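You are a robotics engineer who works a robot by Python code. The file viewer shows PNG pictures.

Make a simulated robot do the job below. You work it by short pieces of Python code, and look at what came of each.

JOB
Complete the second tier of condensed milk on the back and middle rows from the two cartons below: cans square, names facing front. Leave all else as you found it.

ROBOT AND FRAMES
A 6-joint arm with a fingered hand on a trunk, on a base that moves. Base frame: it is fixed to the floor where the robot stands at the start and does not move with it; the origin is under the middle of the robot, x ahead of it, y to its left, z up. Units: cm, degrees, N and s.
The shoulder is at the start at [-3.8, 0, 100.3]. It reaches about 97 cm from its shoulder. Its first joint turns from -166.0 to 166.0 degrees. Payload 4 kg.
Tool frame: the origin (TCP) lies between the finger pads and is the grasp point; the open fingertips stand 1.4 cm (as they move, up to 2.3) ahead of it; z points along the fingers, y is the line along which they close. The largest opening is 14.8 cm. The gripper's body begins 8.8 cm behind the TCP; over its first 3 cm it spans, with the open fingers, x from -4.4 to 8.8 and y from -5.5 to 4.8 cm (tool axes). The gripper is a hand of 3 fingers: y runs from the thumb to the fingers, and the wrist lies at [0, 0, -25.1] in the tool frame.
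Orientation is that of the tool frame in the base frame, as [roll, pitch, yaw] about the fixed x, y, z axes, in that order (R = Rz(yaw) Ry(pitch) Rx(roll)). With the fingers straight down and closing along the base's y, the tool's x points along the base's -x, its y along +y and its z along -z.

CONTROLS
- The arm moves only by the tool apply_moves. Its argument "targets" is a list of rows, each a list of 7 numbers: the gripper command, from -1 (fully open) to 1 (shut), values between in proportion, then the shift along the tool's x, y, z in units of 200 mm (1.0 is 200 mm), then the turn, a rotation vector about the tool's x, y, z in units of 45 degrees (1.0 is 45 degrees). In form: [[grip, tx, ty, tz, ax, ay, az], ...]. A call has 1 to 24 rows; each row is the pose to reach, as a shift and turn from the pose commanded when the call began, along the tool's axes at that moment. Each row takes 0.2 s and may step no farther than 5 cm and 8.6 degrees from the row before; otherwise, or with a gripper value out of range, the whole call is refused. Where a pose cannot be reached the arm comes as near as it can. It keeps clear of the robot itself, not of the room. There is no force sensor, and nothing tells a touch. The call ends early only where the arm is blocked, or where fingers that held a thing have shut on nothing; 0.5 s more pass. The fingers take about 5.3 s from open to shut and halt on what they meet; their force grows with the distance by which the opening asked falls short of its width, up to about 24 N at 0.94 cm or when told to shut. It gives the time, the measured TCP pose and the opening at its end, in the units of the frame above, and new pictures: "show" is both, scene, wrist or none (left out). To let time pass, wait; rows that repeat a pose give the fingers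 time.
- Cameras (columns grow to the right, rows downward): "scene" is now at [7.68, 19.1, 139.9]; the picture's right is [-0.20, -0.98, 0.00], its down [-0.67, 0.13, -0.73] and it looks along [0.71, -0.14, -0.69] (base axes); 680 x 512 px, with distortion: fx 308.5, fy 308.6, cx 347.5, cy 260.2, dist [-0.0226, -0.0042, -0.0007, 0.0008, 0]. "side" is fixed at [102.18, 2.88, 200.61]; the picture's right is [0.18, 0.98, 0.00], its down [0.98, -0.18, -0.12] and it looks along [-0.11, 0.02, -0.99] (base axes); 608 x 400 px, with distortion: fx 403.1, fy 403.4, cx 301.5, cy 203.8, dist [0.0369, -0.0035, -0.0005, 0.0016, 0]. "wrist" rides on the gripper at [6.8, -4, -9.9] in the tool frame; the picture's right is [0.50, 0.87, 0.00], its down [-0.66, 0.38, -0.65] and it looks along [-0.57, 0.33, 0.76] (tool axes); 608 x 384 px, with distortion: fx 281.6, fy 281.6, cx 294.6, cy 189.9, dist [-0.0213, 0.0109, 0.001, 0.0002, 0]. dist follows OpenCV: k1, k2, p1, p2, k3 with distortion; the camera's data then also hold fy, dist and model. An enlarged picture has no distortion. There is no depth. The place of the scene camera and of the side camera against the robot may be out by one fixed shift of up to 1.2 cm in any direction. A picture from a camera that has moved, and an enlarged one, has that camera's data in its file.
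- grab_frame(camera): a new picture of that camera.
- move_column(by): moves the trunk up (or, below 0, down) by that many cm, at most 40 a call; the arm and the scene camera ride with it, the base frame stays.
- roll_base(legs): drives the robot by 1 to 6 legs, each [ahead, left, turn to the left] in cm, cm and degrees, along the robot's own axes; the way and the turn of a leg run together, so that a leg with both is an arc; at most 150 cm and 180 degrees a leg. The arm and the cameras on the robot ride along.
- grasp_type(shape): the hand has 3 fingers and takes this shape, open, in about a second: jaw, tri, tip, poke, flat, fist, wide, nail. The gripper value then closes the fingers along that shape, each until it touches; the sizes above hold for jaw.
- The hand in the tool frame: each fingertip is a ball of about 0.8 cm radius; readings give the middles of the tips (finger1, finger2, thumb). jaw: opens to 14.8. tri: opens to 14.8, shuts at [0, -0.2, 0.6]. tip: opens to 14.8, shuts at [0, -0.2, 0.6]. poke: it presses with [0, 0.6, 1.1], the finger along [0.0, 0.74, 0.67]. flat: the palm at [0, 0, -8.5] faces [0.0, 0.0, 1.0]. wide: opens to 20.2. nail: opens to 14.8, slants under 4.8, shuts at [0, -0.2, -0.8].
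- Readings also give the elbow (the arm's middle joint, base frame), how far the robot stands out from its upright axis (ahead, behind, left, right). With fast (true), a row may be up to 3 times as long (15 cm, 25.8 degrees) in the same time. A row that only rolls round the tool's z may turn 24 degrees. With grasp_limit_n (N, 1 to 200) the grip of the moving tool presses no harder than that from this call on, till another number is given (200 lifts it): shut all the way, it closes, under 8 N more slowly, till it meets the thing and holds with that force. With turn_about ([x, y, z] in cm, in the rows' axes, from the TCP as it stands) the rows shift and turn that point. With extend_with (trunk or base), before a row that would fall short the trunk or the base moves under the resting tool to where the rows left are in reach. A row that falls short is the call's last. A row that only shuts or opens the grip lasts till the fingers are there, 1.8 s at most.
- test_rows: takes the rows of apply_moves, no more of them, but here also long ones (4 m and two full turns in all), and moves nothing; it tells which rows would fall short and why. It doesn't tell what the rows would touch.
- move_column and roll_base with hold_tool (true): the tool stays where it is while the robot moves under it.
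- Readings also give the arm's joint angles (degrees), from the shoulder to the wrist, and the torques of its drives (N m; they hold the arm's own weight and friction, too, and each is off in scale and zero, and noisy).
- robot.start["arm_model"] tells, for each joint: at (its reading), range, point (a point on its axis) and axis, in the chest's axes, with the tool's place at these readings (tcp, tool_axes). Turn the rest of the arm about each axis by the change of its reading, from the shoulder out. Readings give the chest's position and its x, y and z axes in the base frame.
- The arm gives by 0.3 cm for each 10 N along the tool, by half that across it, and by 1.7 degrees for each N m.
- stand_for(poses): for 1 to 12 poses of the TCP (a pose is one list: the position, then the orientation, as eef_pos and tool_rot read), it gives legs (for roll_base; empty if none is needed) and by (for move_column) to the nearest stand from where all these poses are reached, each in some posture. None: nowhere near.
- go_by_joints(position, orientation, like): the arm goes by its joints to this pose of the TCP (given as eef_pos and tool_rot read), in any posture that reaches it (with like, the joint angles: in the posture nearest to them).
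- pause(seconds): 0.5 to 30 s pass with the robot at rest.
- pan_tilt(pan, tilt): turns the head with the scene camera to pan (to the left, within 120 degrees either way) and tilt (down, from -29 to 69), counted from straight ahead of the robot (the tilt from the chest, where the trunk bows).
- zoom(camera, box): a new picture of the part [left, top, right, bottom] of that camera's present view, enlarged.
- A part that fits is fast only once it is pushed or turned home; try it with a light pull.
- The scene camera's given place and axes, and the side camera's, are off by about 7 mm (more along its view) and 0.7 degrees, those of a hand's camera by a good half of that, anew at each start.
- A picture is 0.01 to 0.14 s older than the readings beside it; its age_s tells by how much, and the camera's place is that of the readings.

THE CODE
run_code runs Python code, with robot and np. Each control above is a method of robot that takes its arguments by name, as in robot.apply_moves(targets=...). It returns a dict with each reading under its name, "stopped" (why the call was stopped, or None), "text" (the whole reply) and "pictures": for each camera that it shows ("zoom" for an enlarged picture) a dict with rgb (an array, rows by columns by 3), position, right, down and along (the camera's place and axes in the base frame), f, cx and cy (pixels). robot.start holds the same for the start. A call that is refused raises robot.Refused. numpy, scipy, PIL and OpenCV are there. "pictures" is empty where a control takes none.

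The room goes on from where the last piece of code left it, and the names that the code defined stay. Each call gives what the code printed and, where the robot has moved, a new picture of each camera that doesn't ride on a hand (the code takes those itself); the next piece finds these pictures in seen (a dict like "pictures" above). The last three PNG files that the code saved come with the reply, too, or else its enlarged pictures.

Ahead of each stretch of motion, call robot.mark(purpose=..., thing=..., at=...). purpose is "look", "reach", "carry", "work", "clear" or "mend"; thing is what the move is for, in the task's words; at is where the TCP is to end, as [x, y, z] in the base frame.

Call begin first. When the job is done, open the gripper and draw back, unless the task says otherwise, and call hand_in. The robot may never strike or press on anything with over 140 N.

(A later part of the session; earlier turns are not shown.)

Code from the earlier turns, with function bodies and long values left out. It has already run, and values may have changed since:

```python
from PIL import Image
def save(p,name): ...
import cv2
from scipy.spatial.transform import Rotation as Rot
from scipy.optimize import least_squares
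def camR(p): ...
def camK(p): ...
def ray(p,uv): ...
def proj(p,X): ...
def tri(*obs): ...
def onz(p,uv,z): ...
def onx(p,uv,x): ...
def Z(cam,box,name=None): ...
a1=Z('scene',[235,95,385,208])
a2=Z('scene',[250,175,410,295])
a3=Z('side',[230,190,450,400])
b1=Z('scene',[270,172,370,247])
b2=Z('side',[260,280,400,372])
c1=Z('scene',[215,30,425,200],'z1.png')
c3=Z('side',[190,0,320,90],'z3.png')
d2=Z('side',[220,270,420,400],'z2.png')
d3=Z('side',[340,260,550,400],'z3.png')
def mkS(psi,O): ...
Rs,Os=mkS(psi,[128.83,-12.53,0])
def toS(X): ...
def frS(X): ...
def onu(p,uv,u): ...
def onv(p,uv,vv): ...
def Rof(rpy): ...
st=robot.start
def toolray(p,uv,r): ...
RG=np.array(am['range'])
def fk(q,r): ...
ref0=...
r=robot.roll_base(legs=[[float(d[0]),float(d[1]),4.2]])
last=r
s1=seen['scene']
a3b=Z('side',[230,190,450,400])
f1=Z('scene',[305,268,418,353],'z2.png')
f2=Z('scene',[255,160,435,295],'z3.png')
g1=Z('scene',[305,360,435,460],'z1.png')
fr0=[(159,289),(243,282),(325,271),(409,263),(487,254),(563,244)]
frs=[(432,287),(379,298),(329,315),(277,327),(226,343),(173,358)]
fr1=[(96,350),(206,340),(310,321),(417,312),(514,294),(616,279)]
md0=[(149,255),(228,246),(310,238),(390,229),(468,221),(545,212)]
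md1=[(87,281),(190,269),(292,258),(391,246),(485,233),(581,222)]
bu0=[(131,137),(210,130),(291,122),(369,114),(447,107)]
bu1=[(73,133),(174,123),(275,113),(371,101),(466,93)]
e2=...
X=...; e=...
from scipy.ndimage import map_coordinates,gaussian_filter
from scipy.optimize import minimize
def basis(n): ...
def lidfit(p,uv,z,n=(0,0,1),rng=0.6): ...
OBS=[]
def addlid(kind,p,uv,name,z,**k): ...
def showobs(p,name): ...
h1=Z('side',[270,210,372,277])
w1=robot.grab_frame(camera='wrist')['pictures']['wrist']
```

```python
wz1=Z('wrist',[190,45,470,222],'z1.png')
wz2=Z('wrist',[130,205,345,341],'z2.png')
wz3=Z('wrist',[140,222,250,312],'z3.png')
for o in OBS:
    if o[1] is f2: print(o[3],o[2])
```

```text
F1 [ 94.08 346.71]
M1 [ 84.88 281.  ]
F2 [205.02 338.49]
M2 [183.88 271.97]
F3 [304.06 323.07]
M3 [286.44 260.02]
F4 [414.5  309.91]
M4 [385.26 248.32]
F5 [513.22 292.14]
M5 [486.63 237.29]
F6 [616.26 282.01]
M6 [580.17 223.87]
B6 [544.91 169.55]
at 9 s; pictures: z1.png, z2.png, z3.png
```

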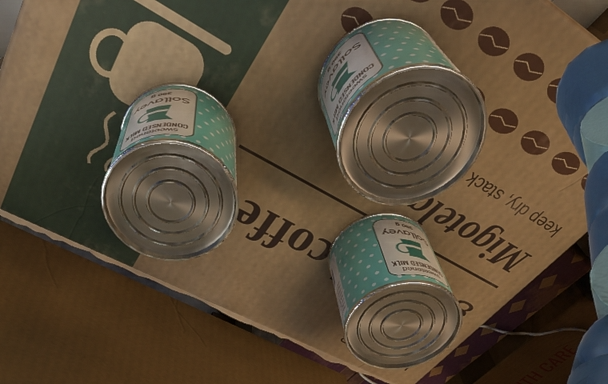

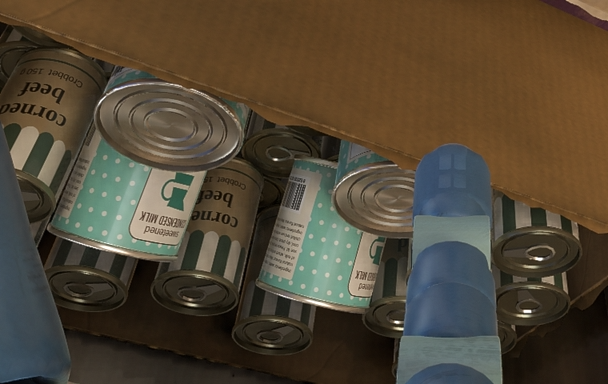

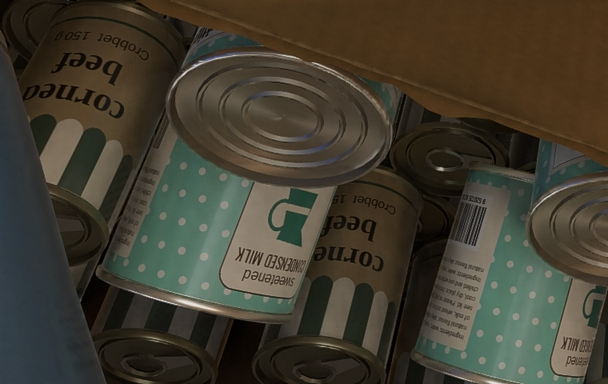

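```python
def pproj(p,P):
    Xc=(np.atleast_2d(P)-np.array(p['position']))@camR(p).T
    return np.stack([Xc[:,0]/Xc[:,2]*p['f']+p['cx'],Xc[:,1]/Xc[:,2]*p['f']+p['cy']],1)
def lidfit(p,uv,z,n=(0,0,1),rng=0.45):
    g=p['rgb'].astype(float).mean(2);X0=onz(p,uv,z);a,b,n=basis(n)
    ppc=p['f']/((X0-p['position'])@p['along'])
    s=max(0.6,0.03*ppc)
    E=np.abs(gaussian_filter(g,s)-gaussian_filter(g,2*s));E=gaussian_filter(np.sqrt(E),max(0.7,0.05*ppc))
    th=np.linspace(0,2*np.pi,90,endpoint=False);C=np.cos(th)[:,None]*a+np.sin(th)[:,None]*b
    rr=np.array([1.29,1.97,2.64,0.9,1.63,2.3]);wt=np.array([1,1,1,-1,-1,-1.])
    P=(rr[:,None,None]*C[None]).reshape(-1,3)
    def sc(d):
        q=pproj(p,P*(1+d[2]/3)+X0+d[0]*a+d[1]*b)
        return -map_coordinates(E,[q[:,1],q[:,0]],order=1,mode='nearest').reshape(6,-1).mean(1)@wt
    gs=np.arange(-rng,rng+.01,0.09)
    best=min(((sc((x,y,0)),x,y,0) for x in gs for y in gs))
    m=minimize(sc,best[1:],method='Nelder-Mead',options=dict(xatol=.003,initial_simplex=np.array(best[1:])+np.vstack([np.zeros(3),np.eye(3)*.05])))
    return pproj(p,X0+m.x[0]*a+m.x[1]*b)[0]
OBS=[]
def addlid(kind,p,uv,name,z,sig=0.08,**k):
    q=lidfit(p,uv,z,**k);OBS.append((kind,p,q,name,sig));print(kind,name,q,q-uv);return q
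for i in range(6):
    addlid('scene0',a1,fr0[i],'F%d'%(i+1),83.2,.15);addlid('side',a3,frs[i],'F%d'%(i+1),83.2);addlid('scene',f2,fr1[i],'F%d'%(i+1),83.2)
    addlid('scene0',a1,md0[i],'M%d'%(i+1),83.2,.15);addlid('scene',f2,md1[i],'M%d'%(i+1),83.2)
addlid('scene0',a1,(521,185),'B6',83.2,.15);addlid('scene',f2,(547,170),'B6',83.2)
addlid('scene0',b1,(293,289),'bL',58,.12);addlid('scene0',b1,(487,262),'bR',58,.12)
addlid('side',b2,(344,147),'bL',58);addlid('side',b2,(178,188),'bR',58)
addlid('scene',f1,(222,328),'bL',58);addlid('scene',f1,(472,291),'bR',58)
for n,uv,uv2,uv3 in (('cL',(154,174),(420,251),(401,324)),('cM',(347,338),(246,122),(408,134)),('cR',(461,124),(141,311),(170,202))):
    addlid('scene',g1,uv,n,54.5);addlid('side',h1,uv2,n,54.5);addlid('wrist',wz1,uv3,n,54.5)
addlid('wrist',wz3,(276,117),'bR',58)
Image.fromarray(np.hstack([showobs(a1,None),showobs(f2,None)])).save('z1.png')
def tipsW(r): return np.array(r['fingertips'])@Rof(r['tool_rot']).T+np.array(r['eef_pos'])
def mark(p,pts,rad=None,col=(255,0,0),im=None):
    im=p['rgb'].copy() if im is None else im
    for X in np.atleast_2d(pts):
        q=proj(p,X)[0];d=(X-p['position'])@p['along']
        if d<=0 or np.abs(q).max()>5000: continue
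        cv2.drawMarker(im,tuple(int(round(x)) for x in q),col,cv2.MARKER_CROSS,7,1)
        if rad: cv2.circle(im,tuple(int(round(x)) for x in q),int(rad*p['f']/d),col,1)
    return im
k1=Z('scene',[395,395,445,433]);k2=Z('side',[280,245,320,272]);k3=Z('scene',[375,335,425,373])
Image.fromarray(np.hstack([mark(k1,tipsW(last),.8),mark(k3,tipsW(last),.8)])).save('z2.png')
Image.fromarray(np.hstack([mark(k2,tipsW(last),.8)[:390],mark(c3,tipsW(st),.8)[:390]])).save('z3.png')
print(proj(k1,tipsW(last)),proj(k3,tipsW(last)),proj(k2,tipsW(last)),proj(c3,tipsW(st)))
```

```text
scene0 F1 [163.85 289.81] [4.85 0.81]
side F1 [430.83 288.73] [-1.17  1.73]
scene F1 [ 95.52 350.09] [-0.48  0.09]
scene0 M1 [154.09 256.05] [5.09 1.05]
scene M1 [ 87.12 283.7 ] [0.12 2.7 ]
scene0 F2 [242.13 284.54] [-0.87  2.54]
side F2 [378.02 298.41] [-0.98  0.41]
scene F2 [206.18 341.81] [0.18 1.81]
scene0 M2 [227.99 248.84] [-0.01  2.84]
scene M2 [189.24 271.08] [-0.76  2.08]
scene0 F3 [323.09 272.06] [-1.91  1.06]
side F3 [328.82 316.22] [-0.18  1.22]
scene F3 [309.2 322.3] [-0.8  1.3]
scene0 M3 [309.72 239.34] [-0.28  1.34]
scene M3 [291.59 259.26] [-0.41  1.26]
scene0 F4 [405.73 265.36] [-3.27  2.36]
side F4 [275.85 326.73] [-1.15 -0.27]
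scene F4 [415.65 313.18] [-1.35  1.18]
scene0 M4 [389.42 230.68] [-0.58  1.68]
scene M4 [390.15 247.69] [-0.85  1.69]
scene0 F5 [485.34 252.72] [-1.66 -1.28]
side F5 [225.05 344.11] [-0.95  1.11]
scene F5 [514.22 295.43] [0.22 1.43]
scene0 M5 [466.87 221.6 ] [-1.13  0.6 ]
scene M5 [485.33 234.72] [0.33 1.72]
scene0 F6 [558.91 244.17] [-4.09  0.17]
side F6 [171.26 358.51] [-1.74  0.51]
scene F6 [616.18 282.16] [0.18 3.16]
scene0 M6 [542.93 213.83] [-2.07  1.83]
scene M6 [579.3 224.1] [-1.7  2.1]
scene0 B6 [521.34 185.69] [0.34 0.69]
scene B6 [545.89 172.88] [-1.11  2.88]
scene0 bL [292.31 292.6 ] [-0.69  3.6 ]
scene0 bR [486.9  265.41] [-0.1   3.41]
side bL [343.18 147.96] [-0.82  0.96]
side bR [177.85 188.03] [-0.15  0.03]
scene bL [220.92 329.73] [-1.08  1.73]
scene bR [470.29 292.17] [-1.71  1.17]
scene cL [152.43 173.35] [-1.57 -0.65]
side cL [418.33 250.72] [-1.67 -0.28]
wrist cL [400.92 324.43] [-0.08  0.43]
scene cM [345.76 339.23] [-1.24  1.23]
side cM [245.97 121.48] [-0.03 -0.52]
wrist cM [401.55 140.31] [-6.45  6.31]
scene cR [460.34 124.46] [-0.66  0.46]
side cR [140.51 310.66] [-0.49 -0.34]
wrist cR [170.94 201.49] [ 0.94 -0.51]
wrist bR [275.1  110.08] [-0.9  -6.92]
[[ 309.95  284.91]
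 [  20.64 -558.62]
 [ 858.75 -312.92]] [[ 581.52 1100.  ]
 [ 286.83  240.77]
 [1140.55  491.04]] [[ 125.77 -582.75]
 [ 285.02   71.46]
 [-364.59 -113.49]] [[304.57 108.05]
 [336.04 289.69]
 [153.35 227.36]]
at 9 s; pictures: z1.png, z2.png, z3.png
```

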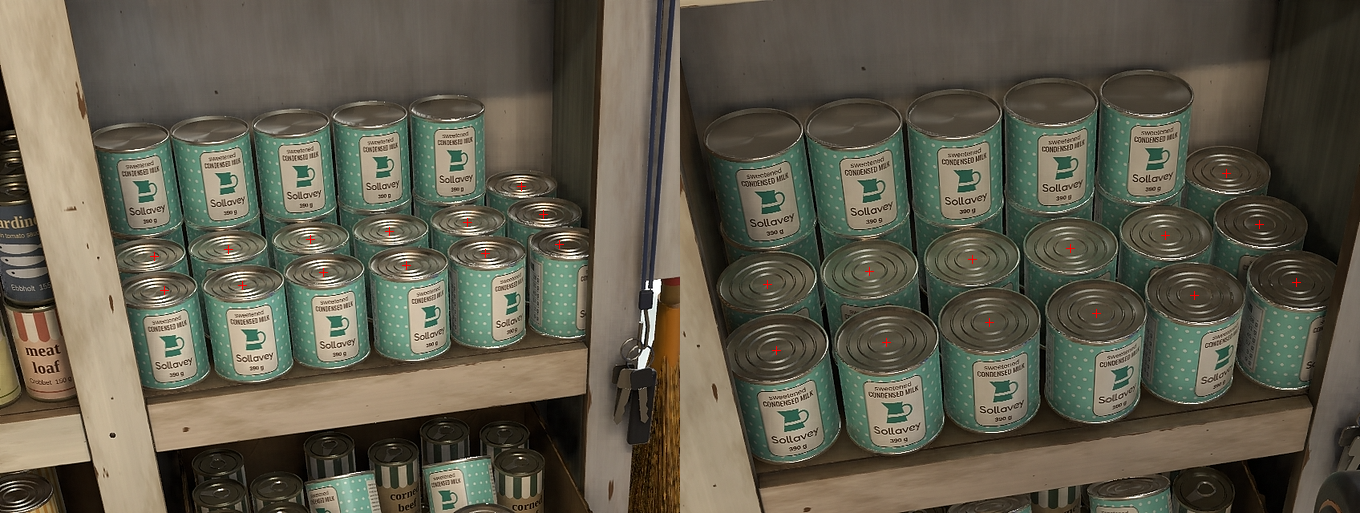

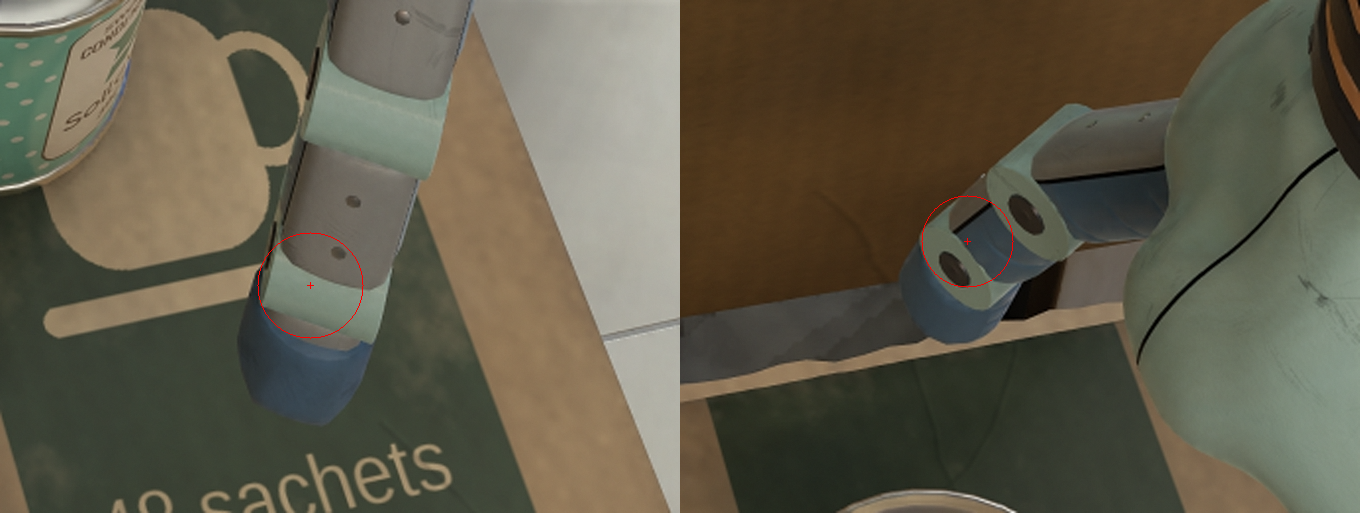

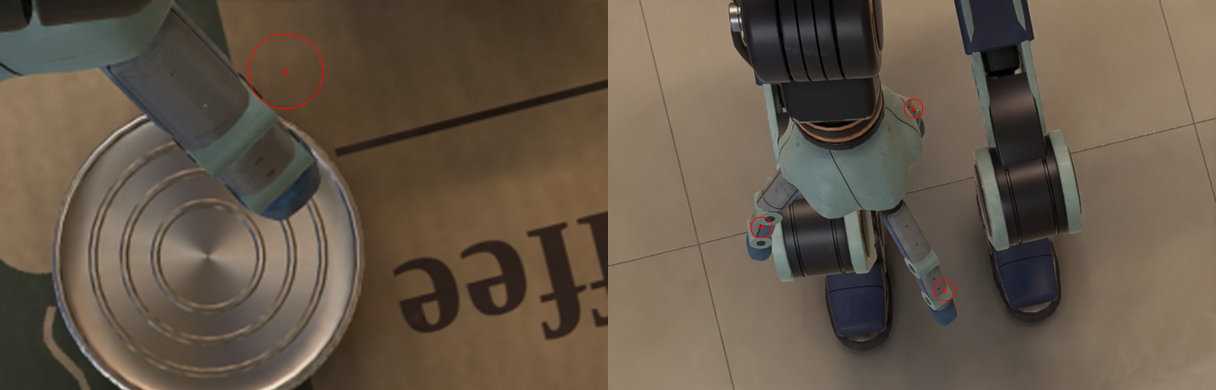

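```python
OBS=[o for o in OBS if not (o[0]=='scene0' and o[3] in('F1','M1','F6')) and not (o[0]=='wrist' and o[3] in('cM','bR'))]
OBS+= [('wrist',wz1,np.array([406.5,137.5]),'cM',.08),('wrist',wz3,np.array([275.,114]),'bR',.15)]
HOBS=[] # kind, picture, uv, reading, (feature, finger, side), sigma
for k,p,uv,rd,f in [('scene',k1,(303,368),last,0),('scene',k3,(273,296),last,1),('side',k2,(277,178),last,1),('side',c3,(335,313),st,1),('side',c3,(151,248),st,2)]:
    HOBS.append((k,p,np.array(uv,float),rd,('tip',f,0),.15))
PH=np.radians([30,150,270])
for k,p,uv,rd,ft,s in [('wrist',w1,(72,165),last,('j2',2,1),.04),('wrist',w1,(87,92),last,('j3',2,1),.04),('wrist',w1,(503,167),last,('j2',0,-1),.04),('wrist',w1,(487,96),last,('j3',0,-1),.04),
    ('wrist',w1,(290,271),last,('tip',1,0),.15),('wrist',w1,(102,82),last,('tip',2,0),.2),('wrist',w1,(474,85),last,('tip',0,0),.2),
    ('scene',k3,(346,215),last,('j2',1,-1),.06),('scene',k3,(275,269),last,('j3',1,-1),.06),('side',c3,(161,219),st,('j2',2,-1),.12),('side',c3,(153,243),st,('j3',2,-1),.12)]:
    HOBS.append((k,p,np.array(uv,float),rd,ft,s))
def corr(p,e):
    q=dict(p);Rm=camR(p);U,_,Vt=np.linalg.svd(Rm);Rm=U@Vt
    R2=Rot.from_rotvec(np.radians(e[:3])).as_matrix()@Rm
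    q['right'],q['down'],q['along']=R2;q['position']=np.array(p['position'])+Rm.T@e[3:6];return q
CAL={};PTS={}
def bundle(verbose=True):
    global CAL,PTS,FG
    names=sorted({o[3] for o in OBS})
    X0=[]
    for n in names:
        oo=[(o[1],o[2]) for o in OBS if o[3]==n]
        X0.append(PTS[n] if n in PTS else (onz(*oo[0],83.) if n[0] in 'FMB' else tri(*oo)[0]))
    x0=np.concatenate([np.zeros(18),np.zeros(6),[6.38,-4.7,7.53,-1.8,.9],[83,54.5,58],np.ravel(X0)])
    nr=[camR(o[1])@ray(o[1],o[2])[1] for o in OBS];nh=[camR(o[1])@ray(o[1],o[2])[1] for o in HOBS]
    def res(x,det=False):
        E=dict(scene=x[0:6],side=x[6:12],wrist=x[12:18]);E['scene0']=x[0:6]+x[18:24]
        fg=x[24:29];zz=x[29:32];P=dict(zip(names,x[32:].reshape(-1,3)));out=[];cache={};D=[]
        def rr(k,p,n,X):
            if id(p) not in cache: cache[id(p)]=corr(p,E[k])
            q=cache[id(p)];Xc=camR(q)@(X-q['position']);return (Xc-n*(Xc@n))
        for o,n in zip(OBS,nr):
            e=rr(o[0],o[1],n,P[o[3]]);out+=list(e/o[4]);D.append((o[0],o[3],e))
        for o,n in zip(HOBS,nh):
            ft,f,s=o[4];rd=o[3]
            if ft=='tip': Xt=np.array(rd['fingertips'][f])
            else:
                r_,z_=fg[0:2] if ft=='j2' else fg[2:4];c_,s_=np.cos(PH[f]),np.sin(PH[f])
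                Xt=np.array([r_*c_-s*fg[4]*s_,r_*s_+s*fg[4]*c_,z_])
            e=rr(o[0],o[1],n,Rof(rd['tool_rot'])@Xt+rd['eef_pos']);out+=list(e/o[5]);D.append((o[0],o[4],e))
        for n in names:
            if n[0] in 'FMB': out.append((P[n][2]-zz[0])/.03)
            if n[0]=='c': out.append((P[n][2]-zz[1])/.05)
            if n[0]=='b': out.append((P[n][2]-zz[2])/.1)
        out+=list(x[0:6]/[.6,.6,.6,.9,.9,1.2])+list(x[6:12]/[.6,.6,.6,.9,.9,1.2])+list(x[12:18]/[.35,.35,.35,.35,.35,.5])+list(x[18:24]/[.12,.12,.12,.2,.2,.2])
        out+=list((fg-[6.38,-4.7,7.53,-1.8,.9])/[.5,.5,.5,.5,.1])
        return D if det else np.array(out)
    m=least_squares(res,x0,loss='soft_l1',f_scale=2);x=m.x
    CAL=dict(scene=x[0:6],side=x[6:12],wrist=x[12:18],scene0=x[0:6]+x[18:24]);FG=x[24:29]
    PTS=dict(zip(names,x[32:].reshape(-1,3)))
    sd=np.sqrt(np.diag(np.linalg.inv(m.jac.T@m.jac)))
    if verbose:
        print('cost',m.cost,CAL,FG,x[29:32])
        for n,s in zip(names,sd[32:].reshape(-1,3)): print(n,toS(PTS[n]),s)
        for d in res(x,True):
            if np.linalg.norm(d[2])>.18: print('res',d)
bundle()
```

```text
cost 12.771060278342361 {'scene': array([-0.85,  0.33,  0.18,  0.72,  0.54,  0.82]), 'side': array([-0.41, -0.01,  0.2 ,  0.17, -0.99,  1.24]), 'wrist': array([-0.4 , -0.59,  0.31,  0.17,  0.18, -0.47]), 'scene0': array([-0.89,  0.38,  0.14,  0.7 ,  0.48,  0.81])} [ 6.55 -4.74  7.7  -1.71  0.87] [86.02 58.17 61.78]
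B6 [18.8   1.73 86.02] [0.32 0.2  0.26]
F1 [ 3.45 39.58 86.02] [0.22 0.14 0.26]
F2 [ 2.85 31.94 86.02] [0.21 0.13 0.26]
F3 [ 3.5  24.51 86.02] [0.21 0.13 0.26]
F4 [ 3.02 16.85 86.02] [0.2  0.13 0.26]
F5 [ 3.55  9.28 86.02] [0.2  0.14 0.26]
F6 [ 3.55  1.41 86.02] [0.2  0.15 0.26]
M1 [11.2  39.88 86.02] [0.3  0.17 0.26]
M2 [11.21 32.3  86.02] [0.28 0.16 0.26]
M3 [11.15 24.54 86.02] [0.27 0.15 0.26]
M4 [11.11 16.87 86.02] [0.27 0.16 0.26]
M5 [11.29  9.21 86.02] [0.27 0.16 0.26]
M6 [11.18  1.55 86.02] [0.27 0.18 0.26]
bL [-4.32 24.99 61.79] [0.19 0.13 0.26]
bR [-4.55 11.98 61.78] [0.19 0.12 0.25]
cL [-23.76  31.05  58.18] [0.13 0.12 0.26]
cM [-33.55  23.13  58.16] [0.1  0.09 0.26]
cR [-24.41  14.45  58.17] [0.13 0.1  0.26]
at 9 s; pictures: none, as the robot has not moved
```

```python
KIND={}
def C(p,k=None): return corr(p,CAL[k or KIND[id(p)]])
for p in [a1,a2,b1,c1,e2]+list(ref0.values()): KIND[id(p)]='scene0'
for p in [a3,b2,d2,d3,h1,a3b,c3]: KIND[id(p)]='side'
for p in [f1,f2,g1,s1]: KIND[id(p)]='scene'
for p in [w1,wz1,wz2,wz3]: KIND[id(p)]='wrist'
KEEP=[]
def Z(cam,box,name=None):
    p=robot.zoom(camera=cam,box=[int(round(b)) for b in box])['pictures']['zoom'];KIND[id(p)]=cam;KEEP.append(p)
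    if name: save(p,name)
    return p
def G(cam,name=None):
    p=robot.grab_frame(camera=cam)['pictures'][cam];KIND[id(p)]=cam;KEEP.append(p)
    if name: save(p,name)
    return p
def T(*obs):
    X,e=tri(*[(C(p),uv) for p,uv in obs]);return toS(X),e
print('upBL',T((c1,(127,175)),(d3,(311,233))))
print('upTL',T((c1,(112,92)),(d3,(354,259))))
print('upBR',T((c1,(485,151)),(d2,(92,381))))
print('loTL',T((a1,(147,405)),(d3,(184,154)),(f2,(78,490))))
print('loTR',T((a1,(587,350)),(d2,(141,250)),(f2,(632,408))))
print('loBR',T((a1,(585,394)),(f2,(623,452)),(f1,(679,68))),onu(C(f2),(623,452),-2.3))
print('carton L',T((b1,(53,360)),(b2,(528,45))),'R',T((b1,(665,277)),(b2,(27,168))))
for i in range(5): print('bu',T((a1,bu0[i]),(f2,bu1[i])))
for n,(s,t) in dict(leanL=((268,190),(191,158)),leanR=((446,169),(413,125)),cbR=((541,170),(533,129)),cbL1=((184,254),(83,258)),cbL2=((174,205),(70,175)),cbL0=((150,304),(40,352))).items():
    print(n,T((b1,s),(f1,t)))
print('cbMid',T((b1,(350,155)),(wz2,(195,293))),'cb behind R',T((b1,(428,122)),(wz2,(87,290))),'cb behind L',T((b1,(252,144)),(wz2,(272,335))))
def canpts(top,n=(0,0,1),R=3.7,H=8.2):
    a,b,n=basis(n);th=np.linspace(0,2*np.pi,73);c=R*(np.cos(th)[:,None]*a+np.sin(th)[:,None]*b)
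    return [np.array(top)+c,np.array(top)-H*n+c]
def draw(p,lines,col=(255,0,0),im=None,dots=True):
    q=C(p);im=p['rgb'].copy() if im is None else im
    for L in lines:
        L=np.array(L);L=L[(L-q['position'])@q['along']>1]
        if len(L)==0: continue
        uv=proj(q,L);uv=uv[np.abs(uv).max(1)<3000]
        if dots:
            for x in uv: cv2.circle(im,(int(round(x[0]*16)),int(round(x[1]*16))),12,col,-1,cv2.LINE_AA,4)
        else: cv2.polylines(im,[np.round(uv*16).astype(np.int32)],False,col,1,cv2.LINE_AA,4)
    return im
def out(name,*ims):
    h=max(i.shape[0] for i in ims);Image.fromarray(np.hstack([np.pad(i,((0,h-i.shape[0]),(0,0),(0,0))) for i in ims])).save(name)
L=sum([canpts(PTS[n]+[0,0,.2]) for n in PTS],[])
out('z1.png',draw(g1,L),draw(wz1,L));out('z2.png',draw(f2,sum([canpts(PTS[n]+[0,0,.2]) for n in PTS if n[0]=='F'],[])),draw(e2,L))
```

```text
upBL (array([ -1.94,  42.13, 113.41]), [0.06, 0.06])
upTL (array([ -1.88,  42.08, 121.15]), [0.17, 0.17])
upBR (array([ -1.69,   0.72, 113.3 ]), [0.03, 0.03])
loTL (array([-2.59, 41.97, 78.52]), [0.13, 0.25, 0.21])
loTR (array([-1.9 ,  0.95, 77.99]), [0.1, 0.09, 0.1])
loBR (array([-1.58,  0.95, 73.08]), [0.16, 0.22, 0.38]) [-2.3   1.11 73.78]
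carton L (array([-8.34, 40.75, 62.24]), [0.01, 0.01]) R (array([-8.84,  1.07, 61.68]), [0.11, 0.11])
bu (array([18.67, 39.29, 94.3 ]), [0.1, 0.1])
bu (array([18.91, 31.92, 94.16]), [0.0, 0.0])
bu (array([18.59, 24.31, 94.31]), [0.02, 0.02])
bu (array([19.04, 16.76, 94.24]), [0.0, 0.0])
bu (array([18.65,  9.23, 94.33]), [0.06, 0.06])
leanL (array([ 5.84, 24.67, 63.44]), [0.02, 0.02])
leanR (array([ 6.33, 12.14, 62.8 ]), [0.04, 0.04])
cbR (array([ 5.03,  5.62, 62.44]), [0.02, 0.02])
cbL1 (array([ 1.09, 31.21, 62.42]), [0.02, 0.02])
cbL2 (array([ 6.26, 31.13, 63.07]), [0.08, 0.08])
cbL0 (array([-4.43, 34.11, 62.63]), [0.03, 0.03])
cbMid (array([ 9.71, 18.21, 62.93]), [0.01, 0.01]) cb behind R (array([11.54, 12.17, 63.51]), [0.1, 0.1]) cb behind L (array([13.17, 24.58, 62.82]), [0.03, 0.03])
Traceback (most recent call last):
  File "code16", line 46, in <module>
    out('z1.png',draw(g1,L),draw(wz1,L));out('z2.png',draw(f2,sum([canpts(PTS[n]+[0,0,.2]) for n in PTS if n[0]=='F'],[])),draw(e2,L))
                                                                                                                           ~~~~^^^^^^
  File "code16", line 34, in draw
    q=C(p);im=p['rgb'].copy() if im is None else im
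  File "code16", line 3, in C
    def C(p,k=None): return corr(p,CAL[k or KIND[id(p)]])
                            ~~~~^^^^^^^^^^^^^^^^^^^^^^^^^
  File "code15", line 13, in corr
    q=dict(p);Rm=camR(p);U,_,Vt=np.linalg.svd(Rm);Rm=U@Vt
TypeError: cannot convert dictionary update sequence element #0 to a sequence
at 9 s; pictures: z1.png
```

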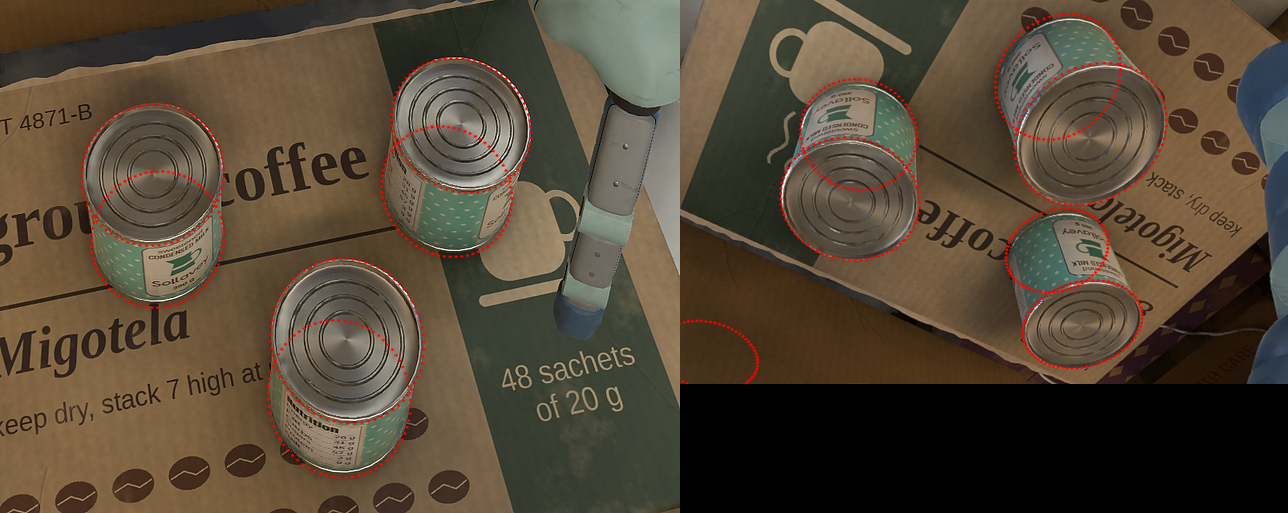

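```python
m1=Z('scene',[360,170,440,230]);m2=Z('scene',[250,180,330,240]);m3=Z('scene',[318,230,382,278]);m4=Z('scene',[380,215,444,275])
out('z1.png',m2['rgb'],m1['rgb']);out('z2.png',draw(m3,sum([canpts(PTS[n]+[0,0,.22],R=3.67,H=8.0) for n in ('F3',)],[])),m4['rgb'])
m5=Z('scene',[315,283,375,335]);m6=Z('scene',[355,278,415,332]);out('z3.png',m5['rgb'],m6['rgb']);print(m5['rgb'].shape,m6['rgb'].shape,m4['rgb'].shape)
```

```text
(513, 680, 3) (513, 680, 3) (513, 680, 3)
at 9 s; pictures: z1.png, z2.png, z3.png
```

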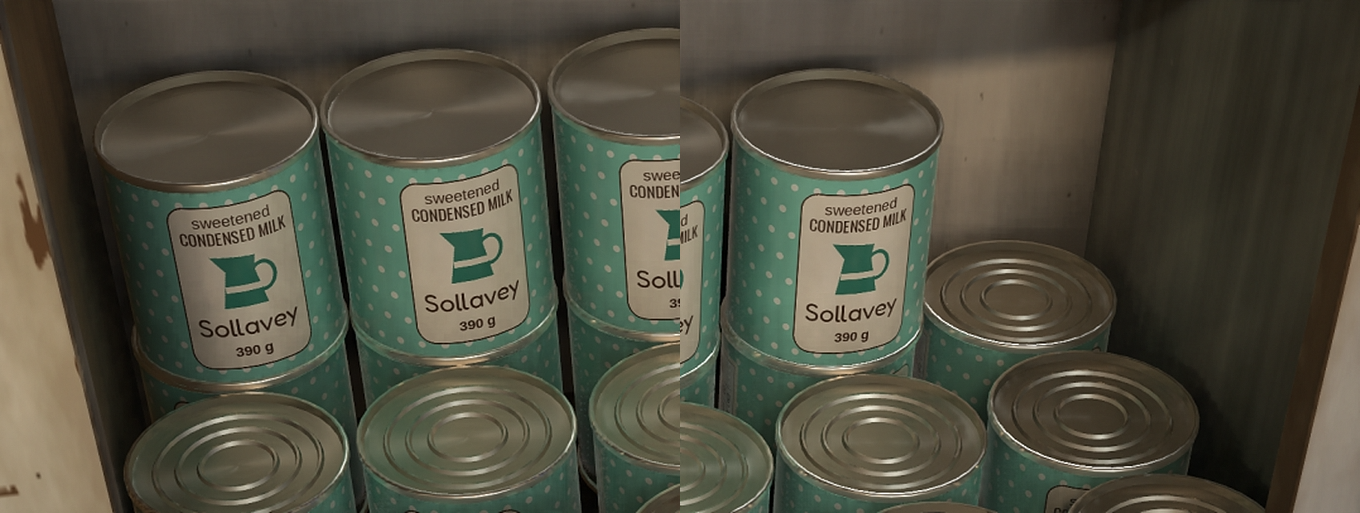

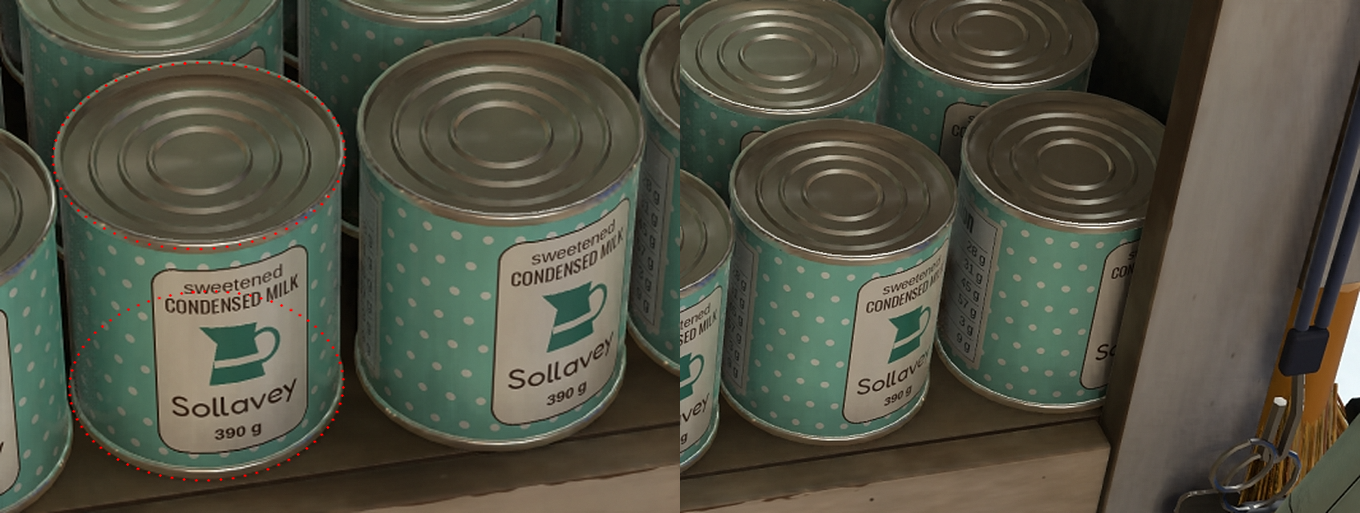

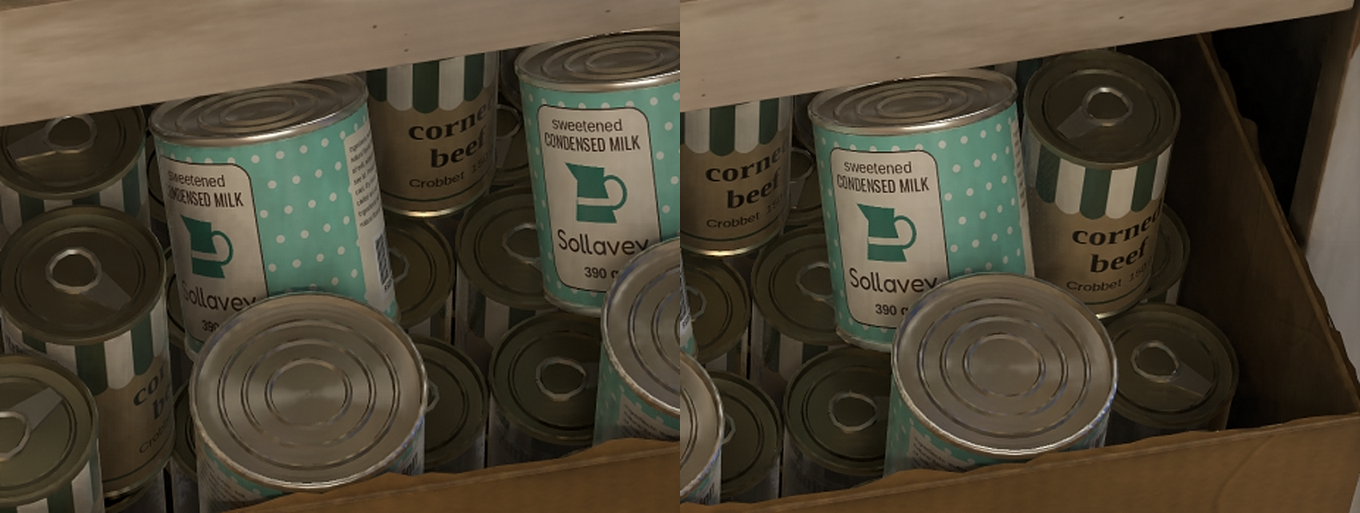

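```python
RC,HC=3.67,8.0
for u in (22.6,23,24): print('corner',onu(C(m1),(435,50),u),onu(C(m1),(405,250),u),onu(C(ref0['shelfR']),(447,100),u))
print('post back edge',onv(C(m1),(585,505),0.85),onv(C(m1),(615,505),0.85))
print('left corner',onu(C(m2),(58,20),23),onu(C(m2),(80,130),23))
def circ(c,ax,R,n=40):
    ax=np.array(ax,float)/np.linalg.norm(ax);a=np.cross(ax,[.3,.5,.8]);a/=np.linalg.norm(a);b=np.cross(ax,a);th=np.linspace(0,2*np.pi,n)
    return np.array(c)+R*(np.cos(th)[:,None]*a+np.sin(th)[:,None]*b)
P=np.array(last['eef_pos']);R=Rof(last['tool_rot']);W=P-25.1*R[:,2];E=np.array(last['elbow']);fa=(W-E)/np.linalg.norm(W-E);ax=np.cross(fa,R[:,2]);ax/=np.linalg.norm(ax)
L=[circ(W+ax*4.2,ax,3.7),circ(W-ax*4.2,ax,3.7),circ(P-10.3*R[:,2],R[:,2],4.8),circ(P-16*R[:,2],R[:,2],3.3),circ(W-8*fa,fa,4.5),circ(W-16*fa,fa,5)]
n1=Z('scene',[385,230,560,430]);n2=Z('side',[200,160,340,275])
i1=draw(n1,L);i1=mark(C(n1),[P+R@[7.3,-4.2,-10.6]],2.2,im=i1)
out('z1.png',i1,draw(n2,L))
def unwrap(p,top,n=(0,0,1),ref=None,ppd=2):
    # columns: azimuth from +180 (left) to -180, 0 = facing the shelf's front, + = toward the left
    q=C(p);n=np.array(n,float);f=-Rs[:,0] if ref is None else np.array(ref,float);f=f-n*(f@n);f/=np.linalg.norm(f);l=np.cross(f,n)
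    A=np.radians(np.arange(180,-180,-1/ppd));hs=np.arange(0,HC,RC*np.pi/180/ppd)
    N=np.cos(A)[:,None]*f+np.sin(A)[:,None]*l
    X=np.array(top)+(RC-.08)*N[None]-hs[:,None,None]*n
    uv=proj(q,X.reshape(-1,3)).reshape(len(hs),-1,2).astype(np.float32)
    im=cv2.remap(p['rgb'],uv[...,0],uv[...,1],cv2.INTER_LINEAR)
    V=q['position']-X;cs=(V*N[None]).sum(2)/np.linalg.norm(V,axis=2)
    ok=(cs>0.1)&(uv[...,0]>0)&(uv[...,1]>0)&(uv[...,0]<p['rgb'].shape[1]-1)&(uv[...,1]<p['rgb'].shape[0]-1)
    im[~ok]=0;return im,ok
def ticks(im):
    im=im.copy()
    for a in range(-180,181,30):
        x=int((180-a)*2);cv2.line(im,(x,0),(x,12),(255,0,0),1);cv2.putText(im,str(a),(x-10,24),0,.35,(255,60,60),1)
    return im
up=np.array([0,0,.22])
Image.fromarray(np.vstack([ticks(unwrap(wz1,PTS[n]+up)[0]) for n in ('cL','cM','cR')]+[ticks(unwrap(m3,PTS['F3']+up)[0])])).save('z2.png')
Image.fromarray(np.vstack([ticks(unwrap(m5,PTS['bL']+up)[0]),ticks(unwrap(m6,PTS['bR']+up)[0]),ticks(unwrap(g1,PTS['cM']+up)[0]),ticks(unwrap(m1,frS([18.65,9.23,94.27]))[0])])).save('z3.png')
```

```text
corner [22.6  -2.37 93.77] [22.6  -2.37 85.4 ] [22.6  -2.61 91.02]
corner [23.   -2.55 93.55] [23.   -2.55 85.14] [23.   -2.73 90.88]
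corner [24. -3. 93.] [24.   -3.   84.49] [24.   -3.03 90.54]
post back edge [-0.66  0.85 90.73] [-2.38  0.85 92.  ]
left corner [23.   43.8  96.39] [23.   43.88 92.23]
at 9 s; pictures: z1.png, z2.png, z3.png
```

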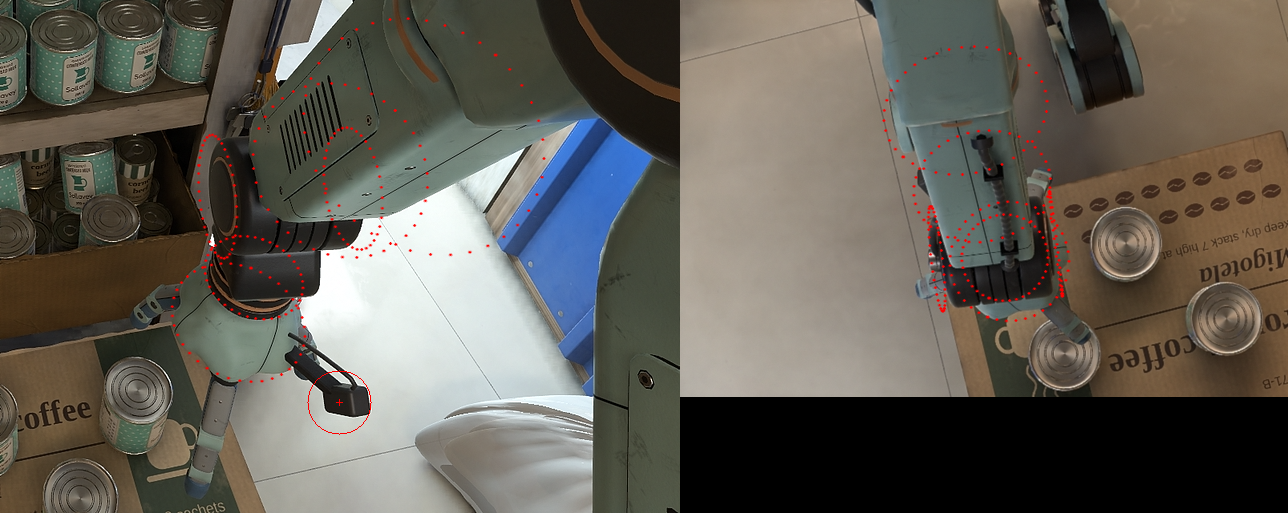

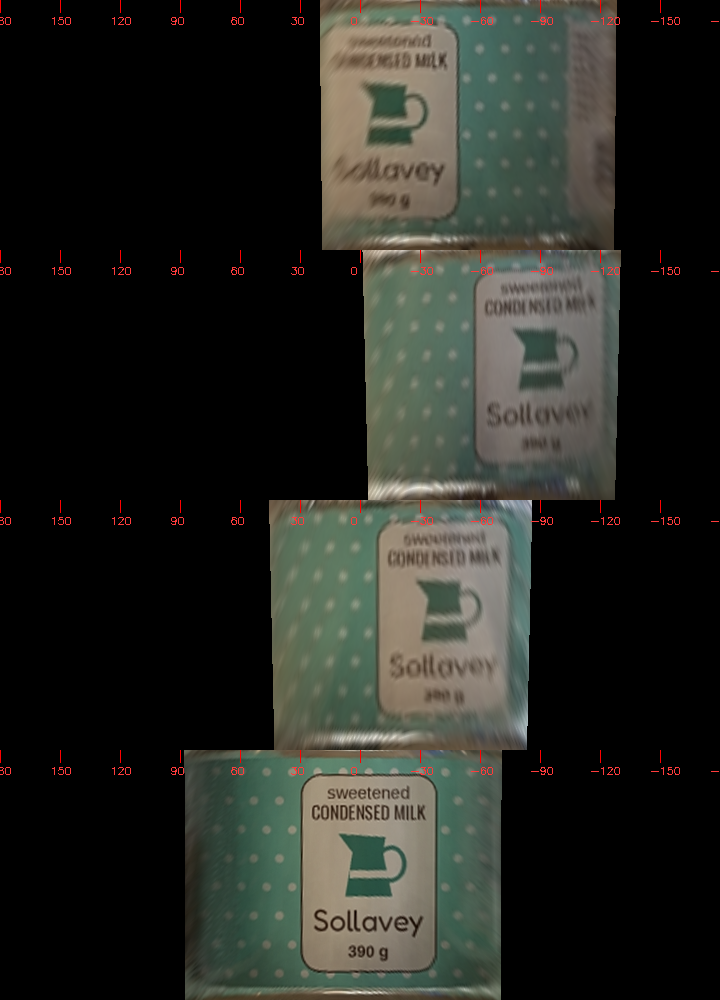

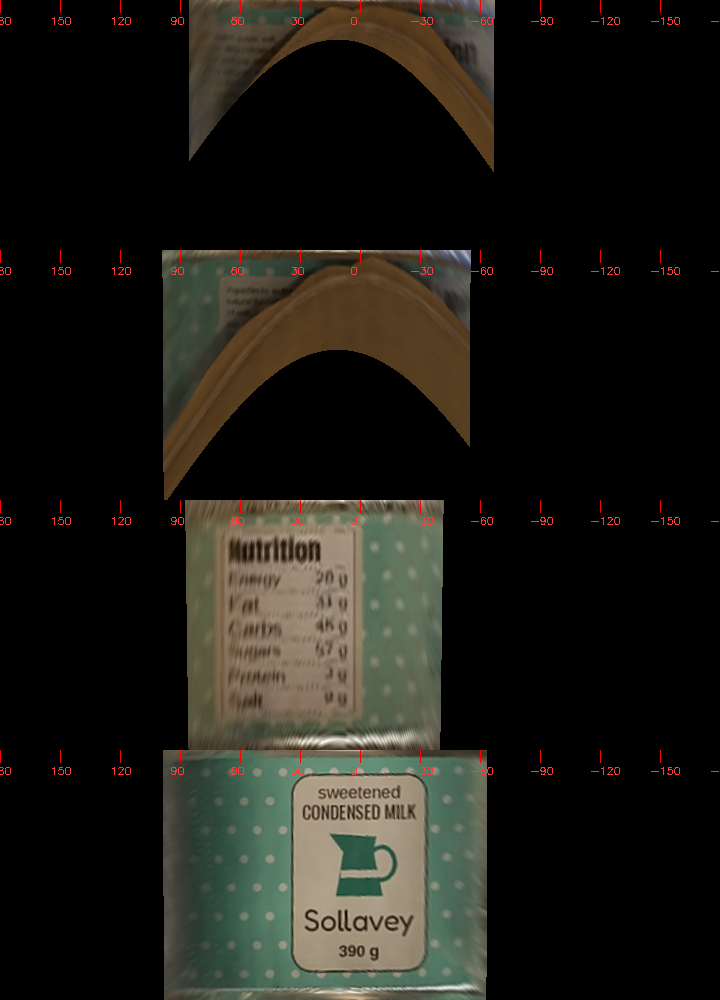

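```python
from scipy.spatial.transform import Slerp
from scipy.interpolate import CubicSpline,PchipInterpolator
def RS(a,t,back=1,roll=0):
    """tool rotation in the shelf frame: hand comes from azimuth a (0 front, + left), tilted t from vertical; finger 'back' is on the far/top side"""
    a,t=np.radians([a,t]);h=np.array([np.cos(a),-np.sin(a),0]);zu=np.array([0,0,1.])
    z=h*np.sin(t)-zu*np.cos(t);e=h*np.cos(t)+zu*np.sin(t);f=np.cross(z,e);ph=PH[back]+np.radians(roll)
    x=e*np.cos(ph)-f*np.sin(ph);return np.column_stack([x,np.cross(z,x),z])
def EV(a,t):
    a,t=np.radians([a,t]);h=np.array([np.cos(a),-np.sin(a),0]);zu=np.array([0,0,1.])
    return h,h*np.cos(t)+zu*np.sin(t),h*np.sin(t)-zu*np.cos(t)
def ik(pS,RS_,q0,rd=None):
    rd=rd or last;P=frS(pS);R=Rs@RS_;idx=[0,1,3,4,5,6]
    def f(x):
        q=np.zeros(7);q[idx]=x;p,Rr,_=fk(q,rd);return np.r_[p-P,Rot.from_matrix(Rr@R.T).as_rotvec()*30]
    m=least_squares(f,np.clip(np.array(q0)[idx],RG[idx,0]+.1,RG[idx,1]-.1),bounds=(RG[idx,0],RG[idx,1]),xtol=1e-5,ftol=1e-5);q=np.zeros(7);q[idx]=m.x;return q,np.linalg.norm(m.fun)
FB=np.array([3.95,-8.9]);FO=np.array([[6.55,-4.74],[7.7,-1.71],[8.2,.54]])
def fshape(r):
    d=FO-FB;Lh=np.linalg.norm(d[2]);da=np.arcsin((r-FB[0])/Lh)-np.arcsin(d[2,0]/Lh);c,s=np.cos(da),np.sin(da)
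    return np.vstack([FB,FB+d@np.array([[c,-s],[s,c]])])
def handspheres(r):
    S=[];rs=np.broadcast_to(r,3)
    for f in range(3):
        J=fshape(rs[f])
        for k in range(3):
            for s in np.linspace(0,1,6)[1:]:
                p=J[k]*(1-s)+J[k+1]*s;S.append((p[0]*np.cos(PH[f]),p[0]*np.sin(PH[f]),p[1],[1.0,.9,.82][k],'f%d'%f))
    for th in np.linspace(0,2*np.pi,18,endpoint=False):
        for z,rr in((-9.6,3.8),(-11.2,3.8),(-12.7,3.7),(-14.5,2.7),(-17,2.5),(-20,2.8)): S.append((rr*np.cos(th),rr*np.sin(th),z,1.0,'body'))
    S.append((7.5,-4.35,-10.7,1.7,'cam'))
    for s in (.3,.6): S.append((7.5-4*s,-4.35+2.3*s,-10.9-2.5*s,1.0,'cam'))
    return np.array([s[:3] for s in S]),np.array([s[3] for s in S]),[s[4] for s in S]
BOX=dict(postR=[-2.3,-.4,-5,.9,0,200],postL=[-2.4,-.4,42,47.5,0,200],wallR=[-.5,24,-5,-2.6,0,200],wallL=[-.5,24,43.85,46,0,200],back=[23,25,-5,46,0,200],
  fasciaU=[-2.1,0,-5,46,113.3,121.2],boardU=[0,24,-5,46,119,121.2],fasciaL=[-2.2,-.2,-5,46,73.3,78.25],boardL=[-.2,24,-5,46,76,78.25],
  cartF=[-8.9,-8.2,1,40.8,35,62.2],cartR=[-8.9,20,.9,1.6,35,62.2],cartL=[-8.9,20,40.2,40.9,35,62.2],cartfill=[-8.2,20,1.6,40.2,35,54],coffee=[-41.7,-13,3,43,0,50.35])
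CAN={n:(toS(PTS[n])+up,RC,HC) for n in PTS}
for i,p in enumerate([[18.67,39.4],[18.9,31.92],[18.6,24.31],[19.0,16.76],[18.65,9.23]]): CAN['U%d'%(i+1)]=(np.r_[p,94.26],RC,HC)
for n,p in dict(cbR=[5.3,5.5],cbL1=[1.3,31.2],cbL2=[6.5,31.1],cbL0=[-4.4,34.1],cbM=[9.8,18.2],cbB1=[12.5,12],cbB2=[13.2,24.6]).items(): CAN[n]=(np.r_[p,62.7],2.65,8.7)
def sdf(P,skip=()):
    D={}
    for n,b in BOX.items():
        if n in skip: continue
        b=np.array(b,float).reshape(3,2);q=np.abs(P-b.mean(1))-(b[:,1]-b[:,0])/2;D[n]=np.linalg.norm(np.maximum(q,0),axis=1)+np.minimum(q.max(1),0)
    for n,(c,R_,H_) in CAN.items():
        if n in skip: continue
        q=np.stack([np.linalg.norm(P[:,:2]-c[:2],axis=1)-R_,np.abs(P[:,2]-c[2]+H_/2)-H_/2],1);D[n]=np.linalg.norm(np.maximum(q,0),axis=1)+np.minimum(q.max(1),0)
    return D
def clear(p,R,r,q0=None,held=None,skip=(),n=4):
    S,rad,lab=handspheres(r);P=S@R.T+p;rad=list(rad);lab=list(lab)
    q,err=ik(p,R,last['joint angles'] if q0 is None else q0);_,_,J=fk(q,last);J=toS(J);W=p-25.1*R[:,2];fa=J[5]-J[4];fa/=np.linalg.norm(fa)
    ax=np.cross(fa,R[:,2]);ax/=np.linalg.norm(ax);ex=[]
    for s in(-3.2,0,3.2):
        for c in circ(W+ax*s,ax,2.5,13): ex.append(c);rad.append(1.0);lab.append('wrist')
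    for s,rr in((4,3.8),(8,4.5),(12,5),(16,5.2),(22,5.5),(28,6)): ex.append(W-fa*s);rad.append(rr);lab.append('arm')
    if held is not None:
        top=p+R@held[0];nn=R@held[1]
        for h in (0,2,4,6,8):
            for c in circ(top-h*nn,nn,RC,37): ex.append(c);rad.append(0);lab.append('can')
    P=np.vstack([P,ex]);rad=np.array(rad);lab=np.array(lab);res=[]
    for k,d in sdf(P,skip).items():
        d=d-rad
        for l in set(lab): res.append((round(float(d[lab==l].min()),2),str(l),k))
    res.sort();return q,round(err,2),res[:n]
TIPZ=1.4
def grasp(top,a,t,dl=0.6,r=5.1):
    h,e,z=EV(a,t);rim=np.array(top)+RC*h;return rim+(0.82-r)*e+(dl-TIPZ)*z
def show(name,p,R,r,**k):
    q,err,res=clear(np.array(p,float),R,r,**k);print(name,np.array(p),q.round(0),err,res);return q
print(last['joint angles'],toS(last['eef_pos']))
t=50
for n,A in (('cM',-91.3+20),('cR',-42.7+40),('cL',-15.3+40)):
    show(n,grasp(CAN[n][0],A,t),RS(A,t),6.0,skip=(n,))
for a in (15,20,25):
  for u0,v0 in ((13,3.0),(12.5,2.8),(13.3,3.3)):
    show('back a%d %s'%(a,(u0,v0)),grasp([u0,v0,94.26],a,t),RS(a,t),5.7)
for n,a in (('M6',40),('M5',40),('M4',40),('M1',-40),('M2',-40),('M3',-40)):
    show(n,grasp(CAN[n][0]+[0,0,8],a,t),RS(a,t),5.6)
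```

```text
[4.8, 16.7, 0.0, 128.2, 2.3, 23.9, -96.8] [-33.1   12.57  76.59]
cM [-33.45  23.42  55.62] [ 16.  64.   0. 117. -78. -55. -75.] 0.0 [(1.35, 'f0', 'coffee'), (1.35, 'f2', 'coffee'), (1.97, 'f2', 'cR'), (3.8, 'cam', 'coffee')]
cR [-24.11  14.46  55.63] [  4.  66.   0. 125.  -6. -72. -62.] 0.0 [(0.88, 'f0', 'cM'), (1.36, 'f0', 'coffee'), (1.36, 'f2', 'coffee'), (1.96, 'body', 'cM')]
cL [-23.48  30.92  55.63] [-34.  66.   0. 110.  57. -58. -59.] 0.0 [(1.36, 'f0', 'coffee'), (1.36, 'f2', 'coffee'), (1.86, 'f2', 'cM'), (3.82, 'cam', 'coffee')]
back a15 (13, 3.0) [13.3   2.92 91.5 ] [  7.  45.   0.  57. -18.  17. -37.] 0.0 [(0.15, 'f2', 'wallR'), (0.57, 'f0', 'U5'), (1.41, 'f0', 'M5'), (1.41, 'f2', 'M6')]
back a15 (12.5, 2.8) [12.8   2.72 91.5 ] [  7.  44.   0.  59. -18.  17. -37.] 0.0 [(-0.05, 'f2', 'wallR'), (1.1, 'f0', 'U5'), (1.41, 'f0', 'M5'), (1.41, 'f2', 'M6')]
back a15 (13.3, 3.3) [13.6   3.22 91.5 ] [  6.  46.   0.  56. -18.  18. -37.] 0.0 [(0.21, 'f0', 'U5'), (0.45, 'f2', 'wallR'), (1.41, 'f0', 'M5'), (1.41, 'f2', 'M6')]
back a20 (13, 3.0) [13.29  2.9  91.5 ] [  5.  46.   0.  56. -30.  21. -21.] 0.0 [(0.19, 'f0', 'U5'), (0.32, 'f2', 'wallR'), (1.41, 'f0', 'M5'), (1.41, 'f2', 'M6')]
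back a20 (12.5, 2.8) [12.79  2.7  91.5 ] [  5.  45.   0.  58. -31.  20. -20.] 0.0 [(0.12, 'f2', 'wallR'), (0.72, 'f0', 'U5'), (1.41, 'f0', 'M5'), (1.41, 'f2', 'M6')]
back a20 (13.3, 3.3) [13.59  3.2  91.5 ] [  5.  46.   0.  55. -30.  21. -21.] 0.0 [(-0.19, 'f0', 'U5'), (0.62, 'f2', 'wallR'), (1.41, 'f0', 'M5'), (1.41, 'f2', 'M6')]
back a25 (13, 3.0) [13.28  2.87 91.5 ] [  4.  47.   0.  54. -38.  25. -10.] 0.0 [(-0.17, 'f0', 'U5'), (0.53, 'f2', 'wallR'), (1.1, 'wrist', 'fasciaU'), (1.41, 'f0', 'M5')]
back a25 (12.5, 2.8) [12.78  2.67 91.5 ] [   3.   44.    0.   62.  125.  -21. -172.] 1.82 [(0.33, 'f2', 'wallR'), (0.37, 'f0', 'U5'), (1.18, 'wrist', 'fasciaU'), (1.41, 'f0', 'M5')]
back a25 (13.3, 3.3) [13.58  3.17 91.5 ] [  4.  47.   0.  53. -38.  26. -11.] 0.0 [(-0.55, 'f0', 'U5'), (0.83, 'f2', 'wallR'), (1.01, 'wrist', 'fasciaU'), (1.41, 'f2', 'M6')]
M6 [11.42  1.36 91.48] [   1.   48.    0.   51.  130.  -38. -170.] 0.0 [(-0.07, 'f2', 'wallR'), (0.17, 'f1', 'wallR'), (0.87, 'wrist', 'fasciaU'), (1.48, 'f0', 'U5')]
M5 [11.52  9.01 91.48] [ -5.  49.   0.  49. -53.  43.  16.] 0.0 [(0.49, 'f1', 'U5'), (0.84, 'wrist', 'fasciaU'), (1.6, 'f0', 'U4'), (1.62, 'f0', 'U5')]
M4 [11.34 16.67 91.48] [ -12.   51.    0.   45.  126.  -50. -161.] 0.0 [(0.78, 'f1', 'U4'), (0.89, 'wrist', 'fasciaU'), (1.36, 'f0', 'U3'), (1.46, 'f1', 'U5')]
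M1 [11.43 40.07 91.48] [ -11.   51.    0.   46.   40.   34. -117.] 0.0 [(-0.25, 'f0', 'wallL'), (-0.01, 'f1', 'wallL'), (0.84, 'f1', 'U1'), (0.85, 'wrist', 'fasciaU')]
M2 [11.44 32.5  91.48] [  -4.   49.    0.   50.   48.   37. -128.] 0.0 [(0.8, 'wrist', 'fasciaU'), (0.93, 'f1', 'U2'), (1.03, 'f1', 'U1'), (1.62, 'f2', 'U3')]
M3 [11.39 24.74 91.48] [   3.   48.    0.   51.   53.   42. -135.] 0.0 [(0.67, 'f1', 'U3'), (0.76, 'wrist', 'fasciaU'), (1.41, 'f1', 'U2'), (1.55, 'f2', 'U3')]
at 9 s; pictures: none, as the robot has not moved
```

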